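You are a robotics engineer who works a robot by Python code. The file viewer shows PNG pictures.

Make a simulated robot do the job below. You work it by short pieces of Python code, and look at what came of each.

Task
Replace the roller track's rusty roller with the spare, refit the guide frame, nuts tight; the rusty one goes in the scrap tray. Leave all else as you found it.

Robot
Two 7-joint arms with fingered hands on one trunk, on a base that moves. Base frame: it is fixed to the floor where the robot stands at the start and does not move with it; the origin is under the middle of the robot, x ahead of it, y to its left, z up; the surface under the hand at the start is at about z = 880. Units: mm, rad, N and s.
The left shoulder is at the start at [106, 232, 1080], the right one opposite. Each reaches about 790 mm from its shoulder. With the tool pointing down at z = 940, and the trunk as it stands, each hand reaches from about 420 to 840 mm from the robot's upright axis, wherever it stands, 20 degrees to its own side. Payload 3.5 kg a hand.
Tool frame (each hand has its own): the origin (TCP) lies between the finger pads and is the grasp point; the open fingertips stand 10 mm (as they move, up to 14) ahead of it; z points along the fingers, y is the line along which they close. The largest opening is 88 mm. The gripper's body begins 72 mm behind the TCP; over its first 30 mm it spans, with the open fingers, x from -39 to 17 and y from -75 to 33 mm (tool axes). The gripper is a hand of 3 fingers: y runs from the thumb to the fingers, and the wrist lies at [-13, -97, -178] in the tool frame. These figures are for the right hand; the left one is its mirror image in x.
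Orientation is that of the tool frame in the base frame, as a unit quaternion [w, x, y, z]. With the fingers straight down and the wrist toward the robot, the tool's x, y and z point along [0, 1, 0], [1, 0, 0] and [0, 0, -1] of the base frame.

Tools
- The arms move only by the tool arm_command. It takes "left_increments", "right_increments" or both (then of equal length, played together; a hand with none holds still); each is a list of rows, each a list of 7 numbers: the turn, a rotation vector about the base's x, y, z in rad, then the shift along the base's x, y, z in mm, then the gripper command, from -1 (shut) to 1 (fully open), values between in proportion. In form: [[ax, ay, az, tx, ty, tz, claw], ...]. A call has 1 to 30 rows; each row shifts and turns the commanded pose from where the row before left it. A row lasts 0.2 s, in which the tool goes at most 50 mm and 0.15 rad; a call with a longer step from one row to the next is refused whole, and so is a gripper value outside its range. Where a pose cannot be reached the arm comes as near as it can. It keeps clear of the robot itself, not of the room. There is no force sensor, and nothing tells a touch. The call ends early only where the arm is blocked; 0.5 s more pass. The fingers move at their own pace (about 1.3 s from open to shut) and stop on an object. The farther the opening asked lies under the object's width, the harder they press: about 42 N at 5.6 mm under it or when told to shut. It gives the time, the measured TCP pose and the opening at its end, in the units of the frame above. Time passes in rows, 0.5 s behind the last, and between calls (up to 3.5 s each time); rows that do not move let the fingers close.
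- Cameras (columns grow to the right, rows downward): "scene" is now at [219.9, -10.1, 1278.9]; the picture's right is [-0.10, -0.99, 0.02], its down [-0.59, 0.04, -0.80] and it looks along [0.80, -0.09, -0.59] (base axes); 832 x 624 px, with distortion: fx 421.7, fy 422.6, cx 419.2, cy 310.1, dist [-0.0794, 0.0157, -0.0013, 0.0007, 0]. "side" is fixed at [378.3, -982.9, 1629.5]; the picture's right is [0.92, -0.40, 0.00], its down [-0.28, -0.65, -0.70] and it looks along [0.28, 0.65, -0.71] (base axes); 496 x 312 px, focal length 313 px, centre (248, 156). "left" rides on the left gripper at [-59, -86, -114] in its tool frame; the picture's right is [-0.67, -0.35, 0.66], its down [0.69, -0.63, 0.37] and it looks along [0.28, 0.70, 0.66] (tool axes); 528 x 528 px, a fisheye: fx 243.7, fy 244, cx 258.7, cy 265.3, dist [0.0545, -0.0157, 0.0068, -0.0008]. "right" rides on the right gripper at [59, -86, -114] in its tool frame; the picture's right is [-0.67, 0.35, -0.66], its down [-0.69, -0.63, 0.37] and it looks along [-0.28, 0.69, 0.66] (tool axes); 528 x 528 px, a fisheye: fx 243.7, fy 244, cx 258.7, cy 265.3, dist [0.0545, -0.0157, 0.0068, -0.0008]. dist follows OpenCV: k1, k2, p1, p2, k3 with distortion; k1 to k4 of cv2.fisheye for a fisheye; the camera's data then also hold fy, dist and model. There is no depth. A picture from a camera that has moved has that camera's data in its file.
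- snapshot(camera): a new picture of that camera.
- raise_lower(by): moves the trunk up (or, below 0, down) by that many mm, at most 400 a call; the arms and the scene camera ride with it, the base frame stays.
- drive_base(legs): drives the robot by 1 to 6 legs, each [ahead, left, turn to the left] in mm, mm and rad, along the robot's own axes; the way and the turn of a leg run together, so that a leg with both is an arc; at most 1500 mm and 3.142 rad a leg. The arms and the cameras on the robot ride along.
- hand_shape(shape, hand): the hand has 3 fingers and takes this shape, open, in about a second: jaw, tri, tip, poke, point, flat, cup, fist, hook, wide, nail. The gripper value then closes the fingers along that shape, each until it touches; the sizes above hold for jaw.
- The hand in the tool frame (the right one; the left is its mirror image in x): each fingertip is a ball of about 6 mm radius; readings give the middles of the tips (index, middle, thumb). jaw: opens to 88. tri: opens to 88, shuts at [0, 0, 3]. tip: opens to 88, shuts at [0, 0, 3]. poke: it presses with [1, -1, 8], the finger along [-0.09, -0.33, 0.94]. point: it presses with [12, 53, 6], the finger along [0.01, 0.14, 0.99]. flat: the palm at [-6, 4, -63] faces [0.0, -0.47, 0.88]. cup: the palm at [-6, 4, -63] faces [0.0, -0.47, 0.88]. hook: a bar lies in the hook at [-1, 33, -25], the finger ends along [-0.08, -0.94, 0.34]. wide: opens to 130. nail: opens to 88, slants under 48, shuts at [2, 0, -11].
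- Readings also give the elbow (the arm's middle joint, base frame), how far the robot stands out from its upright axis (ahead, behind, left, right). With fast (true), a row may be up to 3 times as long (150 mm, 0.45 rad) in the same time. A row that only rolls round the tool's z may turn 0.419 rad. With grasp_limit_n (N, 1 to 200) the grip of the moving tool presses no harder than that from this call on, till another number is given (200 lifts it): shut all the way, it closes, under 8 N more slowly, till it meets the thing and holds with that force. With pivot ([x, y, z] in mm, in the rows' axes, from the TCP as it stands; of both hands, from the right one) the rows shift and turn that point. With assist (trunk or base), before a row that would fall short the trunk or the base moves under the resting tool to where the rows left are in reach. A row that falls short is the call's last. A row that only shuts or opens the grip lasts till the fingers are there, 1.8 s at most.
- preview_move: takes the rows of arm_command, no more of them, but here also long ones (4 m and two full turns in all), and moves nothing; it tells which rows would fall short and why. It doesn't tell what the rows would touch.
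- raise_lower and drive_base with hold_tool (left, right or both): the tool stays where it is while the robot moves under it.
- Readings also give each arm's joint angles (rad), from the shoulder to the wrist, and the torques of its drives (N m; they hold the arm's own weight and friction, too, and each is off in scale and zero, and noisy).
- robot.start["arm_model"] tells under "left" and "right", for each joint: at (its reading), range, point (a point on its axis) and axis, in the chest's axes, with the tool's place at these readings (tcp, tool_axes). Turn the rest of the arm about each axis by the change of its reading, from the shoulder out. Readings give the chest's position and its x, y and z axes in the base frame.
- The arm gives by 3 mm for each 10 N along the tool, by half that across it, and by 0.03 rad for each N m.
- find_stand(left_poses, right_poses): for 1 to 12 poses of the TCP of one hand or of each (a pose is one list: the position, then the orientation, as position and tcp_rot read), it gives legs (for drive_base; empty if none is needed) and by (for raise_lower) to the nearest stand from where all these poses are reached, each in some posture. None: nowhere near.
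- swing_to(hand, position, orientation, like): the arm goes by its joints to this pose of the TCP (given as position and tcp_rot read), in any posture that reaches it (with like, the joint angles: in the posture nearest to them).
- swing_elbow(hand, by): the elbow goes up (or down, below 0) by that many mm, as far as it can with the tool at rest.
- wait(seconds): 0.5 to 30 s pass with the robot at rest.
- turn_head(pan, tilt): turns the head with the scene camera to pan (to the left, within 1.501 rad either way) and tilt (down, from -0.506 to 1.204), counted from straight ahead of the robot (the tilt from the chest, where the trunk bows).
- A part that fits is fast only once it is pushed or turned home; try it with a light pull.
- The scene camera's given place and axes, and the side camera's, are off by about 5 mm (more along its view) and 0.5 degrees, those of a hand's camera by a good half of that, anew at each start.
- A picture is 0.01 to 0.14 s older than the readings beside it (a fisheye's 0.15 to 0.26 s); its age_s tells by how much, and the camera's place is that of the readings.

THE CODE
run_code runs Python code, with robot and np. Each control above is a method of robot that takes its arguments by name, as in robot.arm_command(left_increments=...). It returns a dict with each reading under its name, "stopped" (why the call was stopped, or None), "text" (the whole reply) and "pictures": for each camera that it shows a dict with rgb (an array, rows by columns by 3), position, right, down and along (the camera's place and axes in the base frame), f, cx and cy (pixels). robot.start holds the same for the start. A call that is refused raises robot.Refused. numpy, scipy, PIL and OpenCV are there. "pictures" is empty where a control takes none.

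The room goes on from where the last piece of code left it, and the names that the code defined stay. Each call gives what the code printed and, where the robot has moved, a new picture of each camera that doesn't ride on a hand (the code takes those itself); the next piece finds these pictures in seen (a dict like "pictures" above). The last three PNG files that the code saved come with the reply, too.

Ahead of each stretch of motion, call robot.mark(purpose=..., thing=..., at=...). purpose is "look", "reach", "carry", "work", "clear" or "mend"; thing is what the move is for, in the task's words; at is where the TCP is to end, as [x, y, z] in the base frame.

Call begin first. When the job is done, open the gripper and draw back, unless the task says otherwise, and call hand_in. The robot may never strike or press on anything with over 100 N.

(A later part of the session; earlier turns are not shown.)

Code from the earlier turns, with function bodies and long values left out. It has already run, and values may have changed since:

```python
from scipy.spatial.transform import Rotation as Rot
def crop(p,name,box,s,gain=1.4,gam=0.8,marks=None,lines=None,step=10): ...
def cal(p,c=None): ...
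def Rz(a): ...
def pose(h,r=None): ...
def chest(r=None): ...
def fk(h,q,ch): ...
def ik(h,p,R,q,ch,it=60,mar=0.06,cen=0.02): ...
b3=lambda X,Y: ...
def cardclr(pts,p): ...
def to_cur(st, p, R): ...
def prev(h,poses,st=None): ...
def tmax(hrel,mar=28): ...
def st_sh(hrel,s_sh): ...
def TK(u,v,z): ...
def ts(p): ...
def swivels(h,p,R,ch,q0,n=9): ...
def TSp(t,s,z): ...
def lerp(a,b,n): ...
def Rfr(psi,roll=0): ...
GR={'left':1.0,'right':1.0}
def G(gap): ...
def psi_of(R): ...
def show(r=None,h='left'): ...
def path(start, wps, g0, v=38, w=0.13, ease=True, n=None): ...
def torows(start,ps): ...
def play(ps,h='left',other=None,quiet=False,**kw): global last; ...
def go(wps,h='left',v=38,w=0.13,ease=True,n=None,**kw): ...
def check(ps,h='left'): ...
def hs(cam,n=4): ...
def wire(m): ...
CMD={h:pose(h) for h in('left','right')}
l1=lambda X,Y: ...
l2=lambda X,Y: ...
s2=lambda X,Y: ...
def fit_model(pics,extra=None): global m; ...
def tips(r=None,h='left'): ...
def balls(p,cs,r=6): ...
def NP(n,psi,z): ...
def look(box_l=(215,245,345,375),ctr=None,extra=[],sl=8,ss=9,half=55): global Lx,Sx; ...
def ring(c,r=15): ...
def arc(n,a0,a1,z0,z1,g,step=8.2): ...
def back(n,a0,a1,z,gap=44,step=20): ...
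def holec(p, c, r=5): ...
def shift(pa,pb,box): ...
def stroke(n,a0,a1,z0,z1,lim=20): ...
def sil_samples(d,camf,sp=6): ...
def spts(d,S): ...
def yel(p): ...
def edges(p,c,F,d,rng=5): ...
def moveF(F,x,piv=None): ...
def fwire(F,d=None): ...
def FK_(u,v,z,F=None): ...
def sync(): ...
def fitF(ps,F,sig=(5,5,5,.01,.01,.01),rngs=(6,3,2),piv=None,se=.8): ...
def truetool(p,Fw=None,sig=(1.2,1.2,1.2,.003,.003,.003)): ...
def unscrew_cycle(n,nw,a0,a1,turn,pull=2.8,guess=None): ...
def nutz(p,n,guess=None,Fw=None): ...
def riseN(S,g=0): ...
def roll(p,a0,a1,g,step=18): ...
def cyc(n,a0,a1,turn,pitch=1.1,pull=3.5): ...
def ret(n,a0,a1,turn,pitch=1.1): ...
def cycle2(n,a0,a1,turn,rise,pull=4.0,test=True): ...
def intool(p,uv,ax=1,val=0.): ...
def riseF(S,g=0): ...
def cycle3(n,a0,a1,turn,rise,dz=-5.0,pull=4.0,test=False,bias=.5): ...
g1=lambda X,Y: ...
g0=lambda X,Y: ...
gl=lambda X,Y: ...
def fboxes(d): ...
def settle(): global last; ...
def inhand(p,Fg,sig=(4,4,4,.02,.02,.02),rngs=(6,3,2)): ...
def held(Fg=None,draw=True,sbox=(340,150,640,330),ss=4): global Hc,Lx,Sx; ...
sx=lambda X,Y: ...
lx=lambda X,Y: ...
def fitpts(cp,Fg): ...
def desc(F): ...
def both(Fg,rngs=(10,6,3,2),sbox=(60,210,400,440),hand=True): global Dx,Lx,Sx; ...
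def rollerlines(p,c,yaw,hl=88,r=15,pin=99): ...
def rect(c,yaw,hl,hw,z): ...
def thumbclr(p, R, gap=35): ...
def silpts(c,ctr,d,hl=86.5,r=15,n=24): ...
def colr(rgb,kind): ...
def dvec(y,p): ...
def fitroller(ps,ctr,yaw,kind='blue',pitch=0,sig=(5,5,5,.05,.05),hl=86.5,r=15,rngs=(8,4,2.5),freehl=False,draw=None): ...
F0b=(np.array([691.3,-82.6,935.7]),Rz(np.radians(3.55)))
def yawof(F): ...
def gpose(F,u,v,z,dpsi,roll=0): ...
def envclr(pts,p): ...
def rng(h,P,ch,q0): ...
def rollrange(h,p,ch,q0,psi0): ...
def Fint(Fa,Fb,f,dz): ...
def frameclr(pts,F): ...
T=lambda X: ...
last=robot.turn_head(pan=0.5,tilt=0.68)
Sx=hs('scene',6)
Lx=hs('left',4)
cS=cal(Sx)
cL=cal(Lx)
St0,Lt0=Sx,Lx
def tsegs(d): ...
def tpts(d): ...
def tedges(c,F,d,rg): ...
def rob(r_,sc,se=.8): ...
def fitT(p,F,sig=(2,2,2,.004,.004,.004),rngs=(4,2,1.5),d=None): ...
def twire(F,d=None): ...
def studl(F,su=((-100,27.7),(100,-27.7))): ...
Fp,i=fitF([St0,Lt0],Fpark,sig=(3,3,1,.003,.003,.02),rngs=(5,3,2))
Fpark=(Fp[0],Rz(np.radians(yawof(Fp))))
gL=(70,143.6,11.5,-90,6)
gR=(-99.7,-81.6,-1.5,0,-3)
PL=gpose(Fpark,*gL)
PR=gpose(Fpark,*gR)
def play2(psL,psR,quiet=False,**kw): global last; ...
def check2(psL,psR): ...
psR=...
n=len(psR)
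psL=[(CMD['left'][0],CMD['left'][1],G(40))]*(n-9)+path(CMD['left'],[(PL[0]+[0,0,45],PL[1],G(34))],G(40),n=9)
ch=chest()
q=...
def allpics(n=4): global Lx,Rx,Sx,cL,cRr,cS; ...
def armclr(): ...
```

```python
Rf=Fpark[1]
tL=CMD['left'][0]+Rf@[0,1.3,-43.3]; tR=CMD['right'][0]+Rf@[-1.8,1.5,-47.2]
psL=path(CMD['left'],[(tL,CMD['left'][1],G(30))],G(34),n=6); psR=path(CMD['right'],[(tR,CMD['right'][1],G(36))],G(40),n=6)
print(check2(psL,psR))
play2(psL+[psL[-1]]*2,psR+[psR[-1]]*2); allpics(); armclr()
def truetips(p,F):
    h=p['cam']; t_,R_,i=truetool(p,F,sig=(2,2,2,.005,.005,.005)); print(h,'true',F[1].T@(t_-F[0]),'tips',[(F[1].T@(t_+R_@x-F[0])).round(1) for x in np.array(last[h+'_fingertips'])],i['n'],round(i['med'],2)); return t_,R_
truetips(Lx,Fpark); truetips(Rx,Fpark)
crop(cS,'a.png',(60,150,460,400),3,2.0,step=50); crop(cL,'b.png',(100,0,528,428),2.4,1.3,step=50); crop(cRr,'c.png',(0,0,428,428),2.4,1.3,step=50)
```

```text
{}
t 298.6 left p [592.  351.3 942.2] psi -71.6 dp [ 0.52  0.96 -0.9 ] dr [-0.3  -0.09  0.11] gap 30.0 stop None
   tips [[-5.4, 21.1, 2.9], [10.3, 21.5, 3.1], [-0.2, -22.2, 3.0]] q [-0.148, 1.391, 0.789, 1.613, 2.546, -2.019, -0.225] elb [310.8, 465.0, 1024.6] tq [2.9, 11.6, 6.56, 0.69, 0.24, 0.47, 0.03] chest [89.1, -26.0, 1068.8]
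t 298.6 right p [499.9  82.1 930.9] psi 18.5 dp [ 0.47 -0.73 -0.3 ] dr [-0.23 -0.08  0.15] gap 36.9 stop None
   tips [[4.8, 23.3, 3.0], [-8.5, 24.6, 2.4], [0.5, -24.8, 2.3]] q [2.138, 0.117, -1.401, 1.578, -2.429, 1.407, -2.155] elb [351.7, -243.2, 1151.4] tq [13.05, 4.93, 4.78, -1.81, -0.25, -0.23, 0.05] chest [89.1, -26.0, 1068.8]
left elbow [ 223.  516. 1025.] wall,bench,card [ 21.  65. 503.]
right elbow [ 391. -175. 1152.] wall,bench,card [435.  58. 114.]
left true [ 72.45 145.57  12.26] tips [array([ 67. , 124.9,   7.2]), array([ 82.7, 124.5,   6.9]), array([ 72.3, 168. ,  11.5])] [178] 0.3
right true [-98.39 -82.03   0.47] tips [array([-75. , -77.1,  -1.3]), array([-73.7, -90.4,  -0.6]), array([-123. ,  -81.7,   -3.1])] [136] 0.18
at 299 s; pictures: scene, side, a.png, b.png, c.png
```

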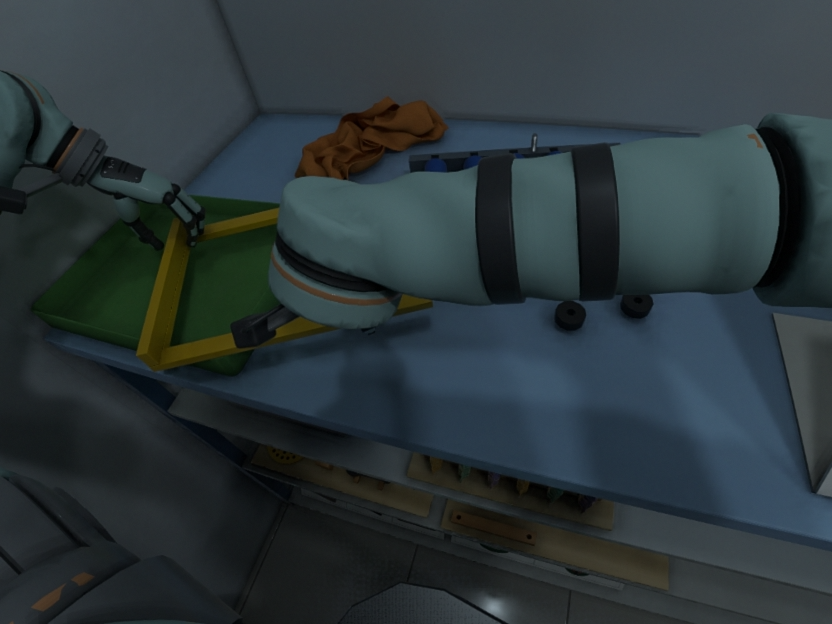

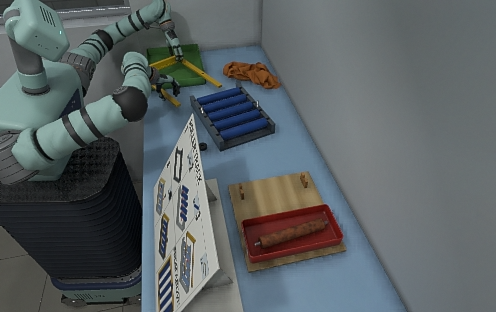

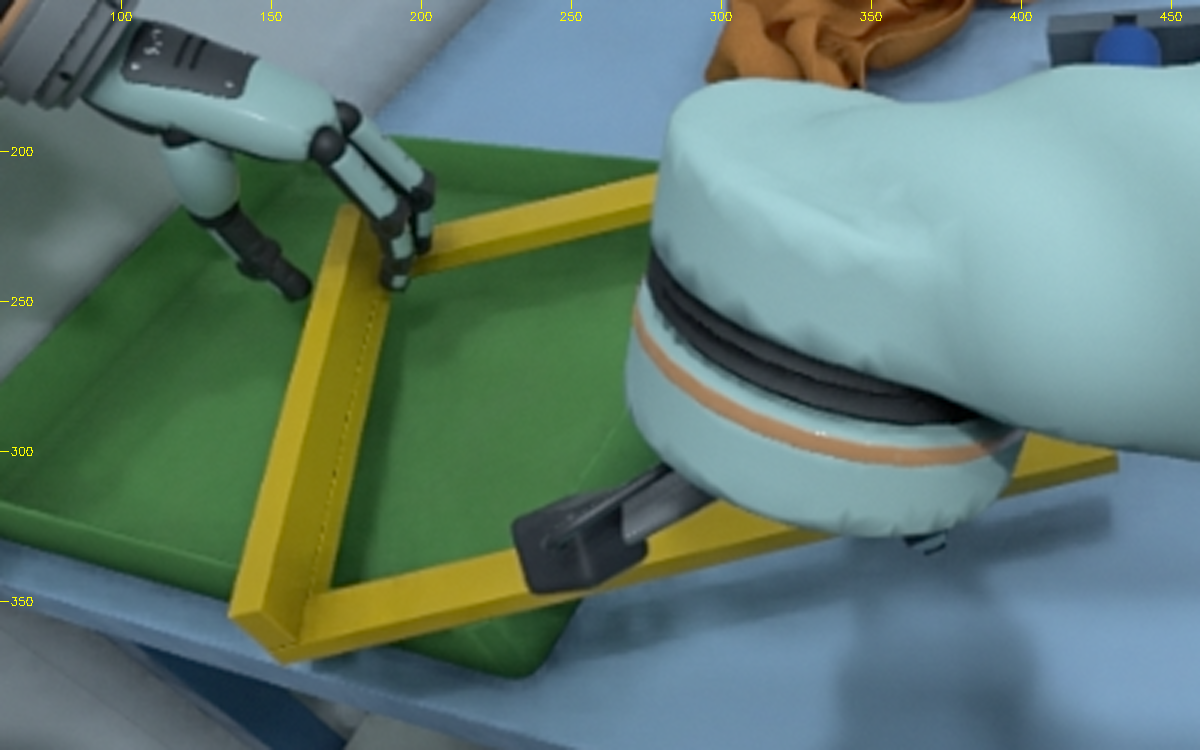

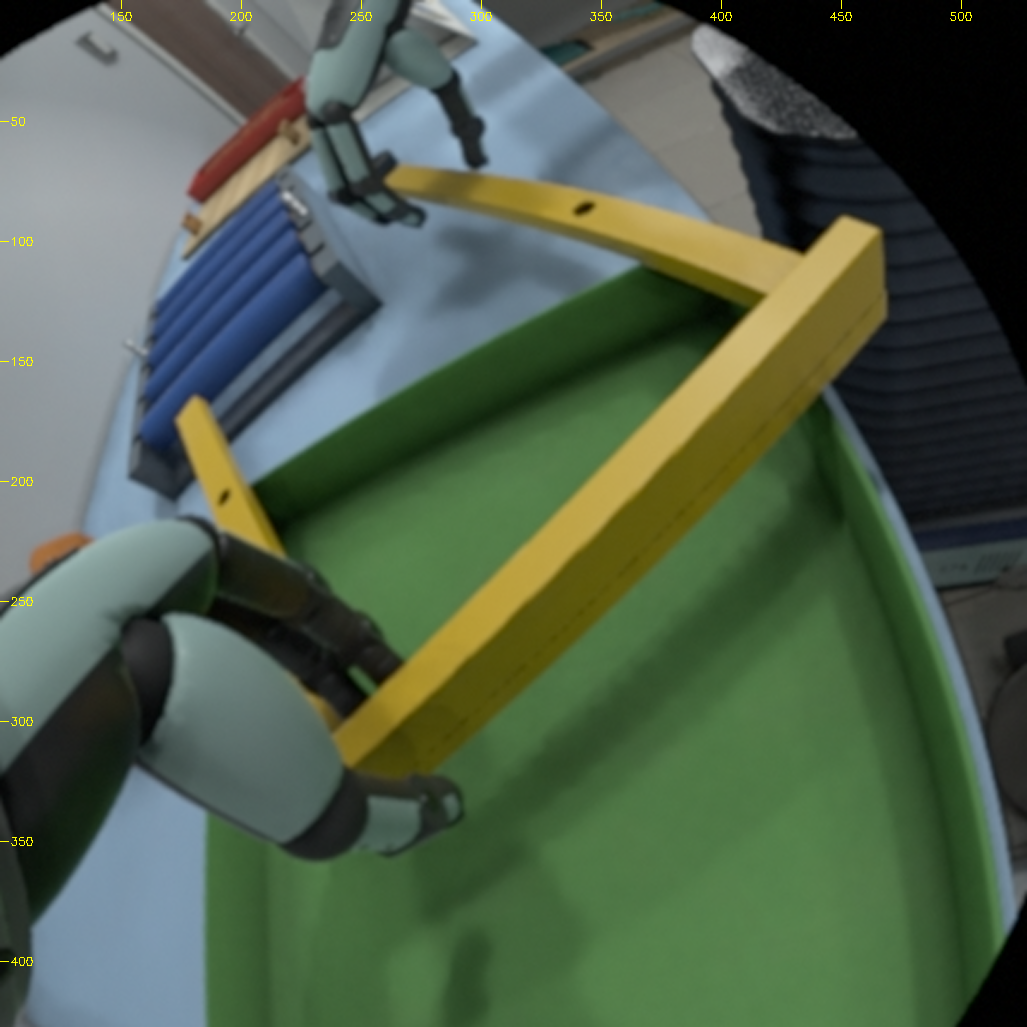

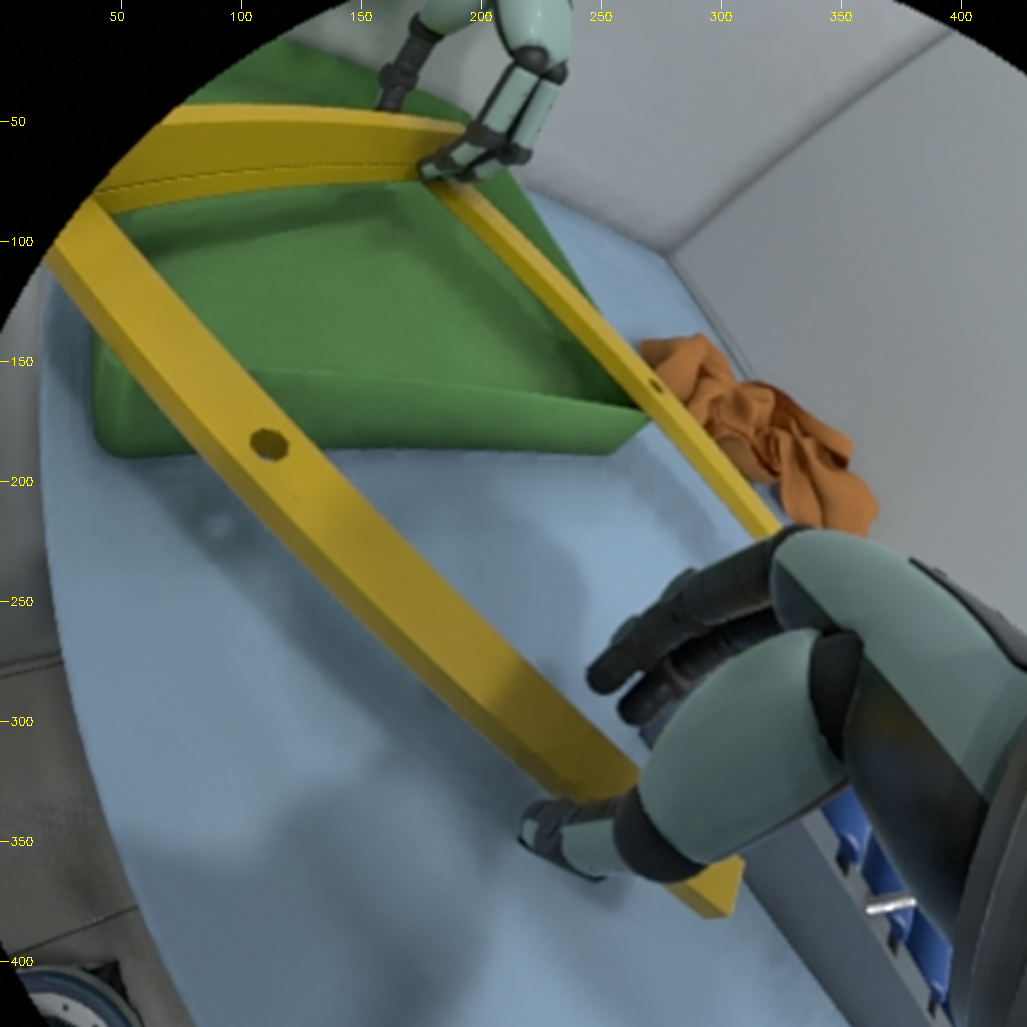

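```python
tL=CMD['left'][0]+Rf@[-2,-2.2,0]; tR=CMD['right'][0]+Rf@[-.7,.2,-3.6]
RL_,RR_=CMD['left'][1],CMD['right'][1]
play2([(tL,RL_,G(27)),(tL,RL_,G(20)),(tL,RL_,G(17)),(tL,RL_,-1.)],[(tR,RR_,G(34)),(tR,RR_,G(28)),(tR,RR_,G(25)),(tR,RR_,-1.)],grasp_limit_n=16)
settle(); allpics()
def frame3(Fg,sig=(5,5,5,.03,.03,.03),rngs=(8,4,2),ps=None):
    F,i=fitF(ps or [Sx,Lx,Rx],Fg,sig=sig,rngs=rngs); print('frame',F[0],'yaw %.2f'%yawof(F),'tilt',(Rot.from_matrix(Rz(np.radians(yawof(F))).T@F[1]).as_rotvec()*57.3),i['n'],round(i['med'],2)); return F
Fg_=frame3(Fpark); print(Fpark[0],yawof(Fpark))
truetips(Lx,Fg_); truetips(Rx,Fg_); tqL0,tqR0=np.array(last['left_joint torques']),np.array(last['right_joint torques'])
crop(cL,'b.png',(100,0,528,428),2.4,1.3,step=50); crop(cRr,'c.png',(0,0,428,428),2.4,1.3,step=50)
```

```text
t 300.9 left p [589.8 347.6 943. ] psi -71.6 dp [-0.47 -0.03 -0.1 ] dr [-0.41 -0.11  0.11] gap 14.5 stop None
   tips [[-4.6, 11.0, 2.0], [10.1, 12.1, 2.3], [-0.4, -7.8, 1.7]] q [-0.148, 1.388, 0.787, 1.63, 2.541, -2.011, -0.216] elb [310.4, 467.5, 1023.9] tq [4.06, 12.0, 6.12, 0.29, 0.34, 0.5, -0.02] chest [89.0, -26.1, 1068.7]
t 300.9 right p [500.6  81.2 927. ] psi 18.5 dp [ 1.9 -1.6 -0.6] dr [-0.23 -0.08  0.15] gap 15.0 stop None
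   tips [[5.2, 10.3, 2.7], [-9.2, 11.4, 2.6], [0.2, -17.1, 1.9]] q [2.135, 0.113, -1.405, 1.578, -2.435, 1.403, -2.15] elb [354.8, -245.7, 1147.8] tq [12.53, 5.65, 5.0, -1.72, -0.38, -0.36, 0.13] chest [89.0, -26.1, 1068.7]
frame [571.13 189.1  929.94] yaw 18.01 tilt [ 0.02 -0.28  0.  ] [162, 173, 128] 0.22
[570.59 190.78 929.9 ] 18.32683821039791
left true [ 68.3  144.64  13.54] tips [array([ 63.7, 133.9,  10.5]), array([ 78.4, 132.8,  10. ]), array([ 67.3, 152.7,  13.4])] [173] 0.3
right true [-98.38 -79.78  -4.46] tips [array([-88.5, -73.6,  -6.7]), array([-86.8, -88.9,  -6.4]), array([-115.4,  -79.7,   -7.2])] [136] 0.17
at 301 s; pictures: scene, side, b.png, c.png
```

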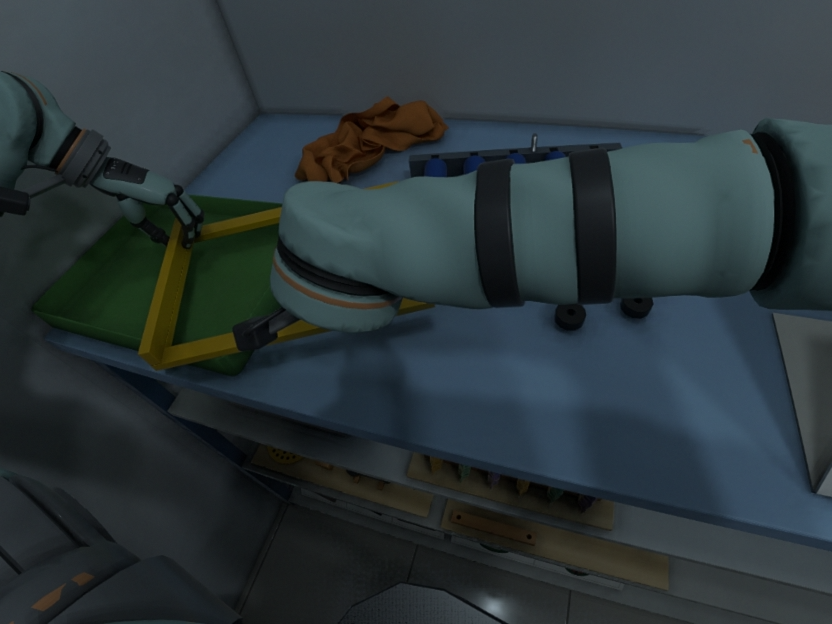

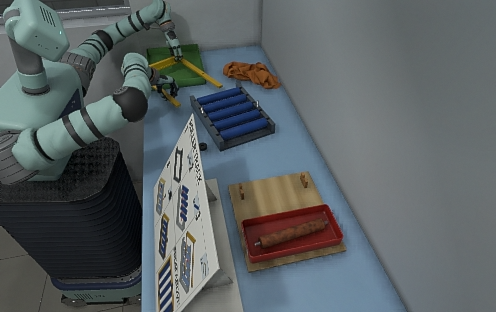

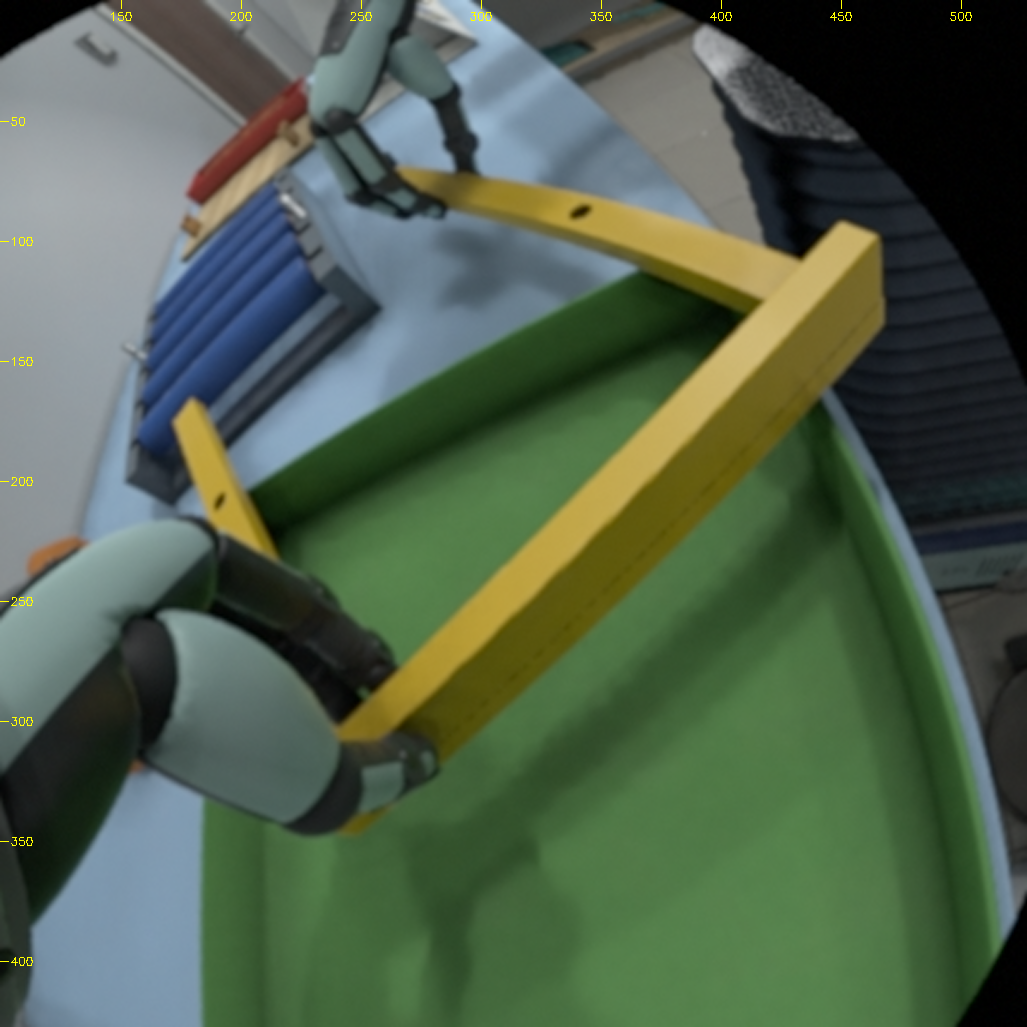

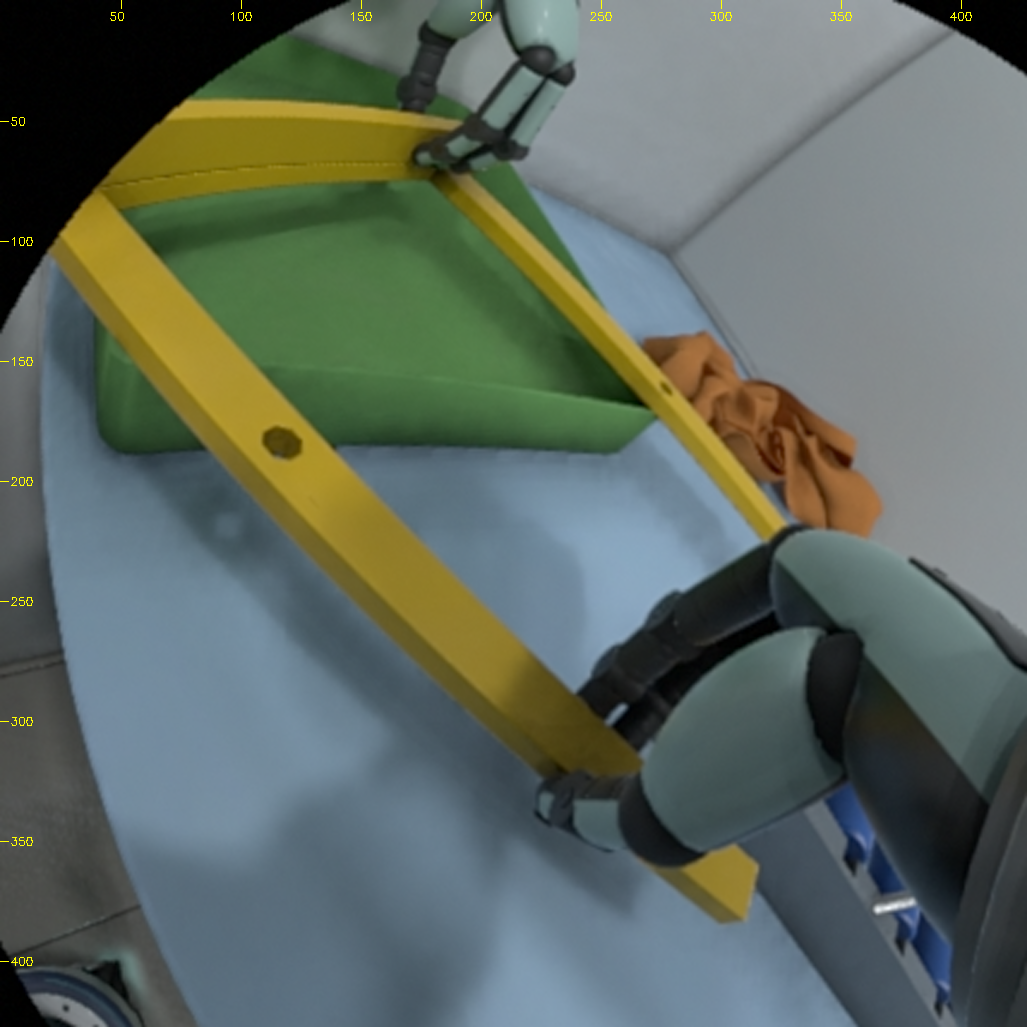

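```python
Fc=(Fg_[0].copy(),Rz(np.radians(yawof(Fg_))))   # commanded frame pose that goes with the present commands
HL=(Fc[1].T@(CMD['left'][0]-Fc[0]),Fc[1].T@CMD['left'][1]); HR=(Fc[1].T@(CMD['right'][0]-Fc[0]),Fc[1].T@CMD['right'][1])
def rows2(Fs,g=-1.): return [(F[0]+F[1]@HL[0],F[1]@HL[1],g) for F in Fs],[(F[0]+F[1]@HR[0],F[1]@HR[1],g) for F in Fs]
def moveframe(Fs,**kw):
    global Fc
    a,b=rows2(Fs); play2(a,b,**kw); Fc=Fs[-1]
crop(cL,'a.png',(220,30,340,120),9,1.8,step=10,lines=balls(cL,tips(h='right')))
robot.mark(purpose='carry',thing='guide frame',at=[float(x) for x in F0b[0]+F0b[1]@HL[0]])
Fs=[(Fc[0]+[0,0,z],Fc[1]) for z in(2,7,14,22,30,36,40,40,40)]
moveframe(Fs); allpics(); armclr()
Fn=frame3(Fc); print('cmd',Fc[0],yawof(Fc))
truetips(Lx,Fn); truetips(Rx,Fn)
crop(cL,'b.png',(100,0,528,428),2.4,1.3,step=50); crop(cRr,'c.png',(0,0,428,428),2.4,1.3,step=50)
```

```text
t 303.2 left p [590.5 347.5 981.3] psi -71.6 dp [ 0.23 -0.13 -1.8 ] dr [-0.41 -0.11  0.11] gap 14.4 stop None
   tips [[-4.6, 11.0, 2.0], [10.1, 12.1, 2.3], [-1.0, -8.0, 0.9]] q [-0.183, 1.478, 0.86, 1.585, 2.644, -2.059, -0.166] elb [317.5, 464.8, 1052.1] tq [4.82, 11.69, 6.53, -0.46, -0.26, 0.23, 0.0] chest [89.4, -25.9, 1068.7]
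t 303.2 right p [498.7  81.4 967.5] psi 18.4 dp [ 0.  -1.4 -0.1] dr [-0.32 -0.01  0.06] gap 12.4 stop None
   tips [[6.1, 9.8, 2.7], [-9.2, 11.4, 2.6], [0.2, -17.1, 1.9]] q [2.204, 0.148, -1.353, 1.571, -2.356, 1.435, -2.206] elb [341.9, -245.7, 1174.8] tq [12.34, 5.98, 4.84, -1.93, -0.18, -0.08, -0.06] chest [89.4, -25.9, 1068.7]
left elbow [ 228.  517. 1052.] wall,bench,card [ 22.  99. 504.]
right elbow [ 385. -177. 1175.] wall,bench,card [435.  95. 128.]
frame [569.48 187.93 970.52] yaw 17.62 tilt [ 0.37  0.14 -0.  ] [178, 170, 140] 0.34
cmd [571.13 189.1  969.94] 18.011578832145585
left true [ 68.69 145.3    9.56] tips [array([ 64.2, 134.5,   6.6]), array([ 78.9, 133.6,   6.1]), array([ 67.6, 153.3,   9.4])] [168] 0.26
right true [-98.68 -80.84  -3.61] tips [array([-88.8, -74.6,  -5.8]), array([-87. , -89.9,  -5.5]), array([-115.6,  -80.9,   -6.5])] [140] 0.19
at 303 s; pictures: scene, side, a.png, b.png, c.png
```

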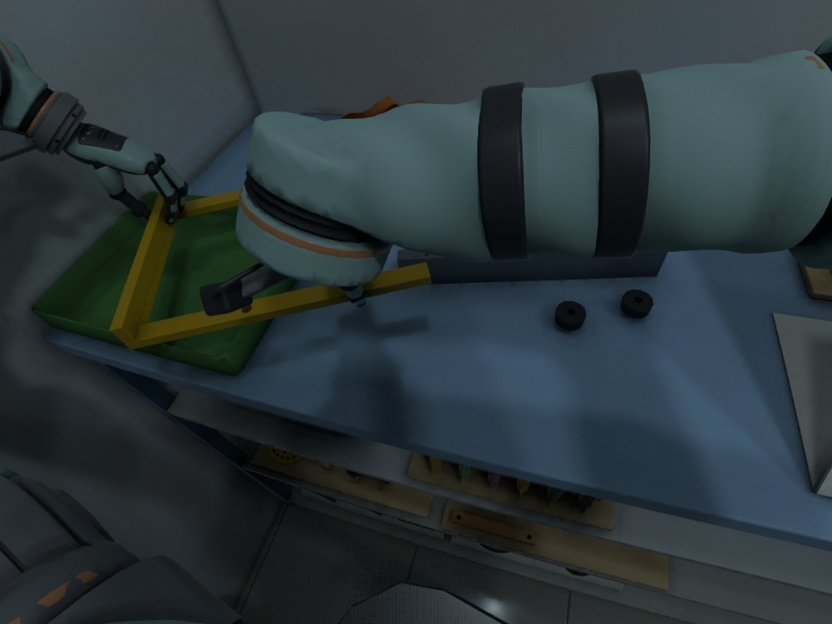

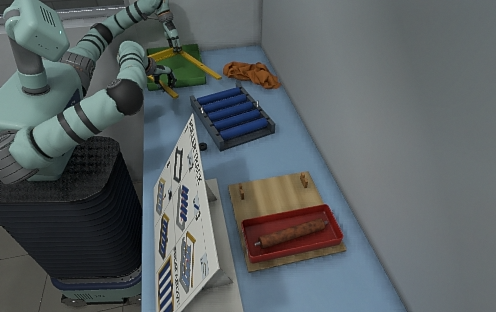

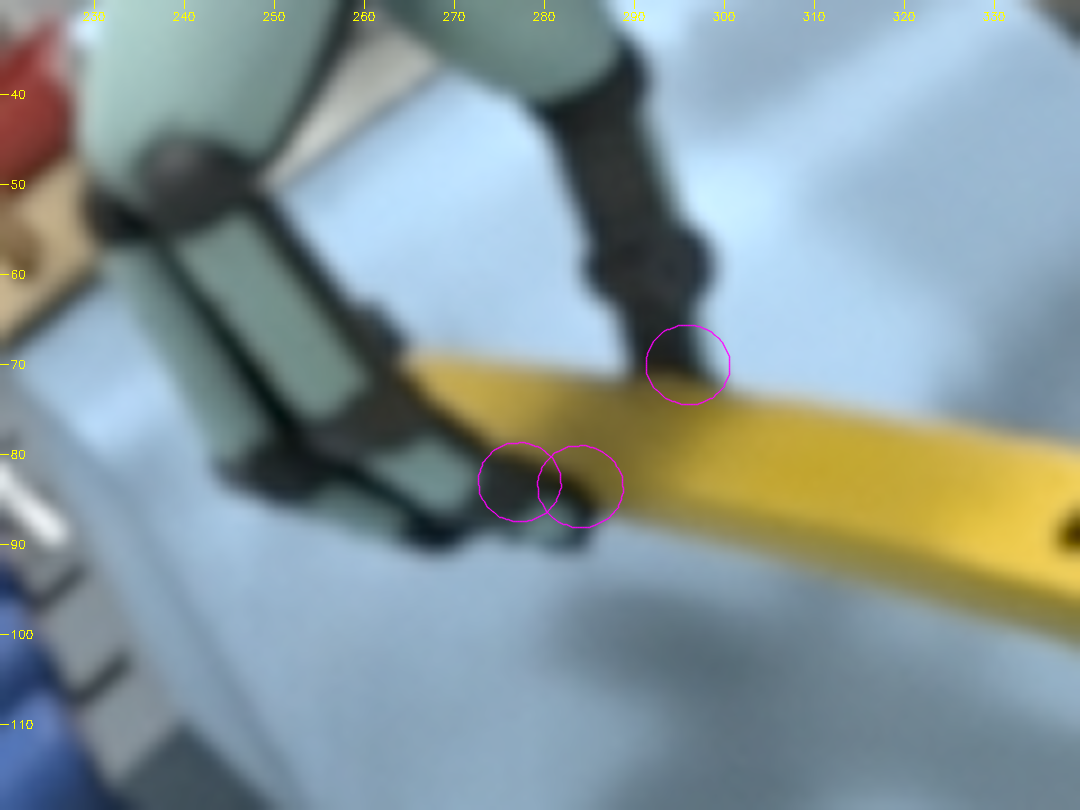

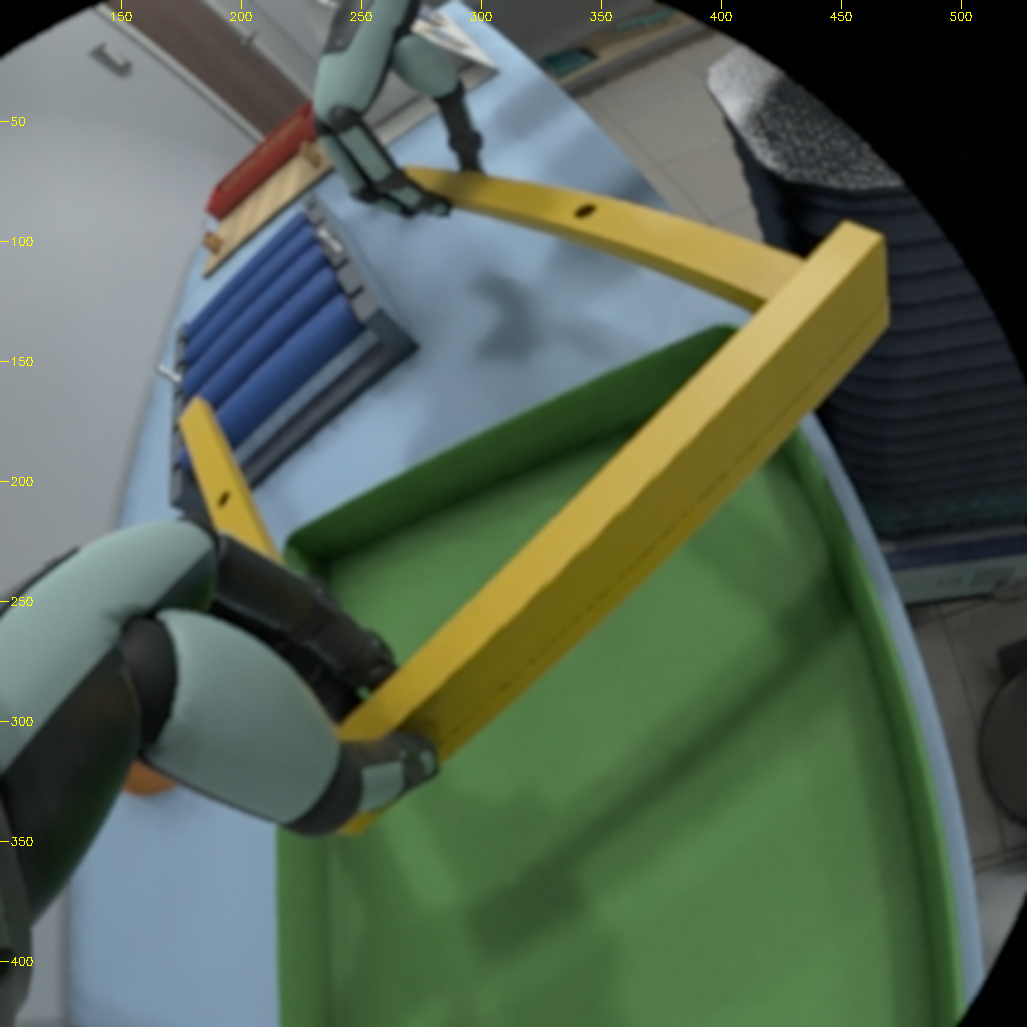

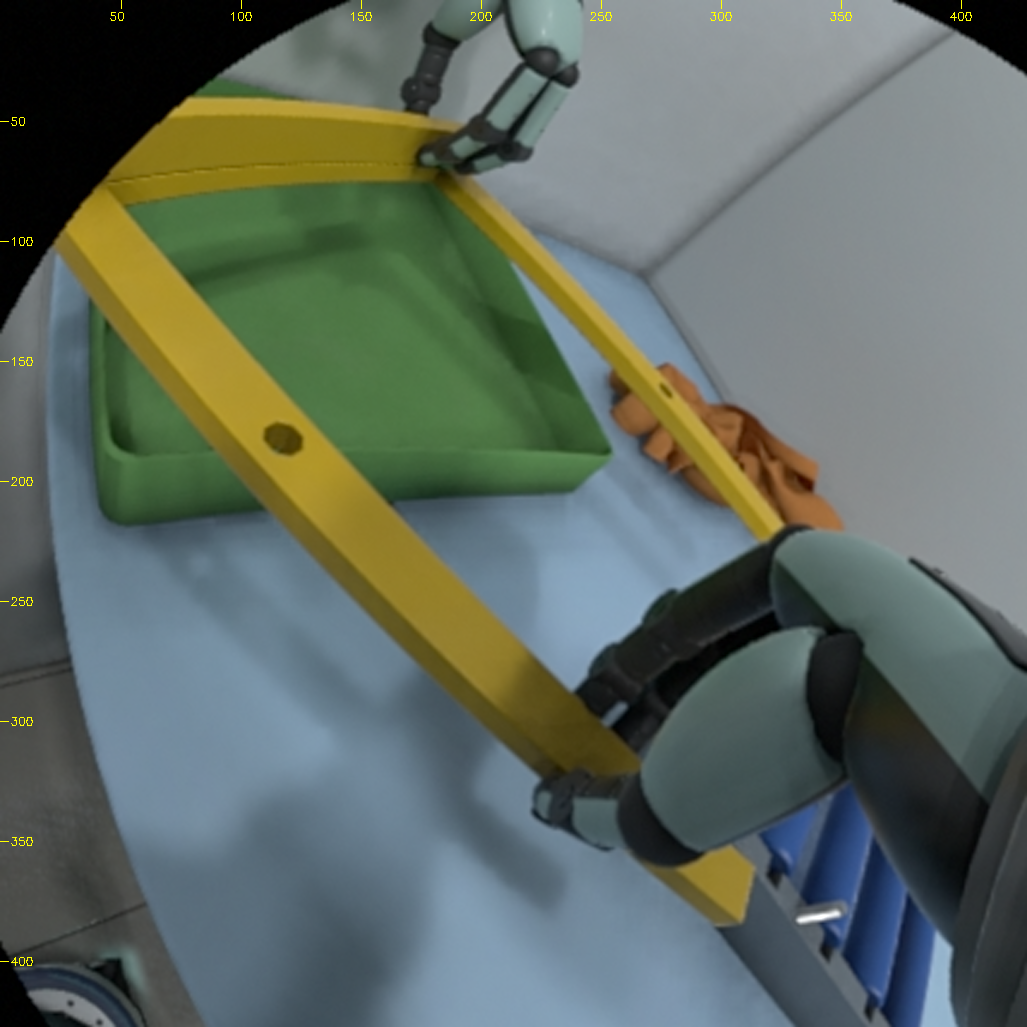

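```python
Fa=Fc; Fb=(F0b[0]+[1.2,1.0,40.],Rz(np.radians(3.9)))
n=22; u_=np.arange(1,n+1)/n; sm=u_*u_*(3-2*u_)*.6+u_*.4
Fs=[Fint(Fa,Fb,f,3*np.sin(np.pi*f)) for f in sm]
a,b=rows2(Fs); print(check2(a,b),max(np.linalg.norm(a[i+1][0]-a[i][0]) for i in range(n-1)))
moveframe(Fs[:13]); armclr()
ch=chest(); q=np.array(last['right_joint angles'])
for p,R,g in b[13:]+[(b[-1][0]-[0,0,40],b[-1][1],0)]: q,e,pts=ik('right',p,R,q,ch)
cR_=envclr(pts,p)[2]; print('predicted right',ts(pts[3]),cR_)
q=np.array(last['left_joint angles'])
for p,R,g in a[13:]+[(a[-1][0]-[0,0,40],a[-1][1],0)]: q,e,pts=ik('left',p,R,q,ch)
print('predicted left',ts(pts[3]),envclr(pts,p))
Lx=hs('left',1); Rx=hs('right',1); Fn=frame3(Fc,ps=[Lx,Rx]); print('cmd',Fc[0],yawof(Fc))
if cR_>25 and np.linalg.norm(Fn[0]-Fc[0])<7 and Fn[1][2,2]>.9993:
    moveframe(Fs[13:]+[Fs[-1]]*2); armclr()
allpics(); Fn=frame3(Fc); print('cmd',Fc[0],yawof(Fc))
crop(cS,'a.png',(300,50,832,400),2.4,2.0,step=50); crop(cL,'b.png',(100,0,528,428),2.4,1.3,step=50,lines=twire(F0b)); crop(cRr,'c.png',(0,0,428,428),2.4,1.3,step=50,lines=twire(F0b))
```

```text
{} 19.02340502912062
t 306.3 left p [689.5 174.1 987.5] psi -80.7 dp [ 0.44 -1.3  -1.95] dr [ 0.12 -0.25 -0.32] gap 13.2 stop None
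   tips [[-3.9, 10.5, 2.1], [8.0, 10.8, 1.4], [-0.6, -9.4, 1.0]] q [1.044, 1.464, -0.346, 1.45, 2.505, -1.904, -0.12] elb [446.4, 381.5, 1070.7] tq [13.59, 11.42, 6.48, -0.57, -0.32, 0.23, -0.07] chest [92.4, -28.3, 1065.5]
t 306.3 right p [557.8 -73.1 976.4] psi 9.8 dp [-0.63 -0.6   2.45] dr [-0.28  0.21  0.19] gap 12.3 stop None
   tips [[6.1, 9.8, 2.7], [-9.2, 11.4, 2.6], [0.2, -17.1, 1.9]] q [2.1, 0.527, -1.396, 1.712, -2.318, 1.393, -2.3] elb [334.2, -363.6, 1175.3] tq [14.5, 4.76, 5.16, -2.3, -0.18, -0.1, -0.14] chest [92.4, -28.3, 1065.5]
left elbow [ 376.  453. 1071.] wall,bench,card [107.  64. 485.]
right elbow [ 392. -298. 1174.] wall,bench,card [568. 104.  76.]
predicted right [ 376. -331. 1196.] 43.00519720288571
predicted left [ 460.  358. 1040.] (np.float64(202.31592293597737), np.float64(32.62351945091814), np.float64(474.4852905090513))
frame [644.73  17.98 974.14] yaw 9.23 tilt [-0.18 -0.06 -0.  ] [160, 126] 0.27
cmd [646.12  21.6  976.3 ] 9.300780057922584
t 308.6 left p [749.6  69.1 987.1] psi -86.1 dp [-0.12  1.62 -1.76] dr [-0.03 -0.09 -0.32] gap 13.1 stop None
   tips [[-3.9, 10.5, 2.1], [8.0, 10.8, 1.4], [-0.6, -9.4, 1.0]] q [1.426, 1.091, -0.536, 1.087, 2.34, -2.032, -0.134] elb [513.7, 266.1, 1065.4] tq [19.79, 9.23, 5.54, 1.44, -0.39, 0.21, -0.05] chest [92.1, -28.6, 1064.6]
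t 308.6 right p [ 596.7 -167.6  972. ] psi 4.5 dp [ 0.36 -0.57 -1.36] dr [-0.12 -0.09  0.32] gap 13.1 stop None
   tips [[4.2, 11.0, 3.5], [-7.5, 10.7, 2.7], [0.2, -16.0, 1.6]] q [2.026, 0.695, -1.421, 1.665, -2.274, 1.312, -2.407] elb [312.5, -415.9, 1161.7] tq [15.61, 4.42, 4.84, -2.06, -0.27, -0.05, -0.08] chest [92.1, -28.6, 1064.6]
left elbow [ 462.  357. 1063.] wall,bench,card [203.  56. 465.]
right elbow [ 381. -352. 1162.] wall,bench,card [648.  99.  41.]
frame [693.14 -80.87 973.47] yaw 3.90 tilt [ 0.45  0.3  -0.  ] [247, 214, 99] 0.35
cmd [692.5 -81.6 975.7] 3.9
at 309 s; pictures: scene, side, a.png, b.png, c.png
```

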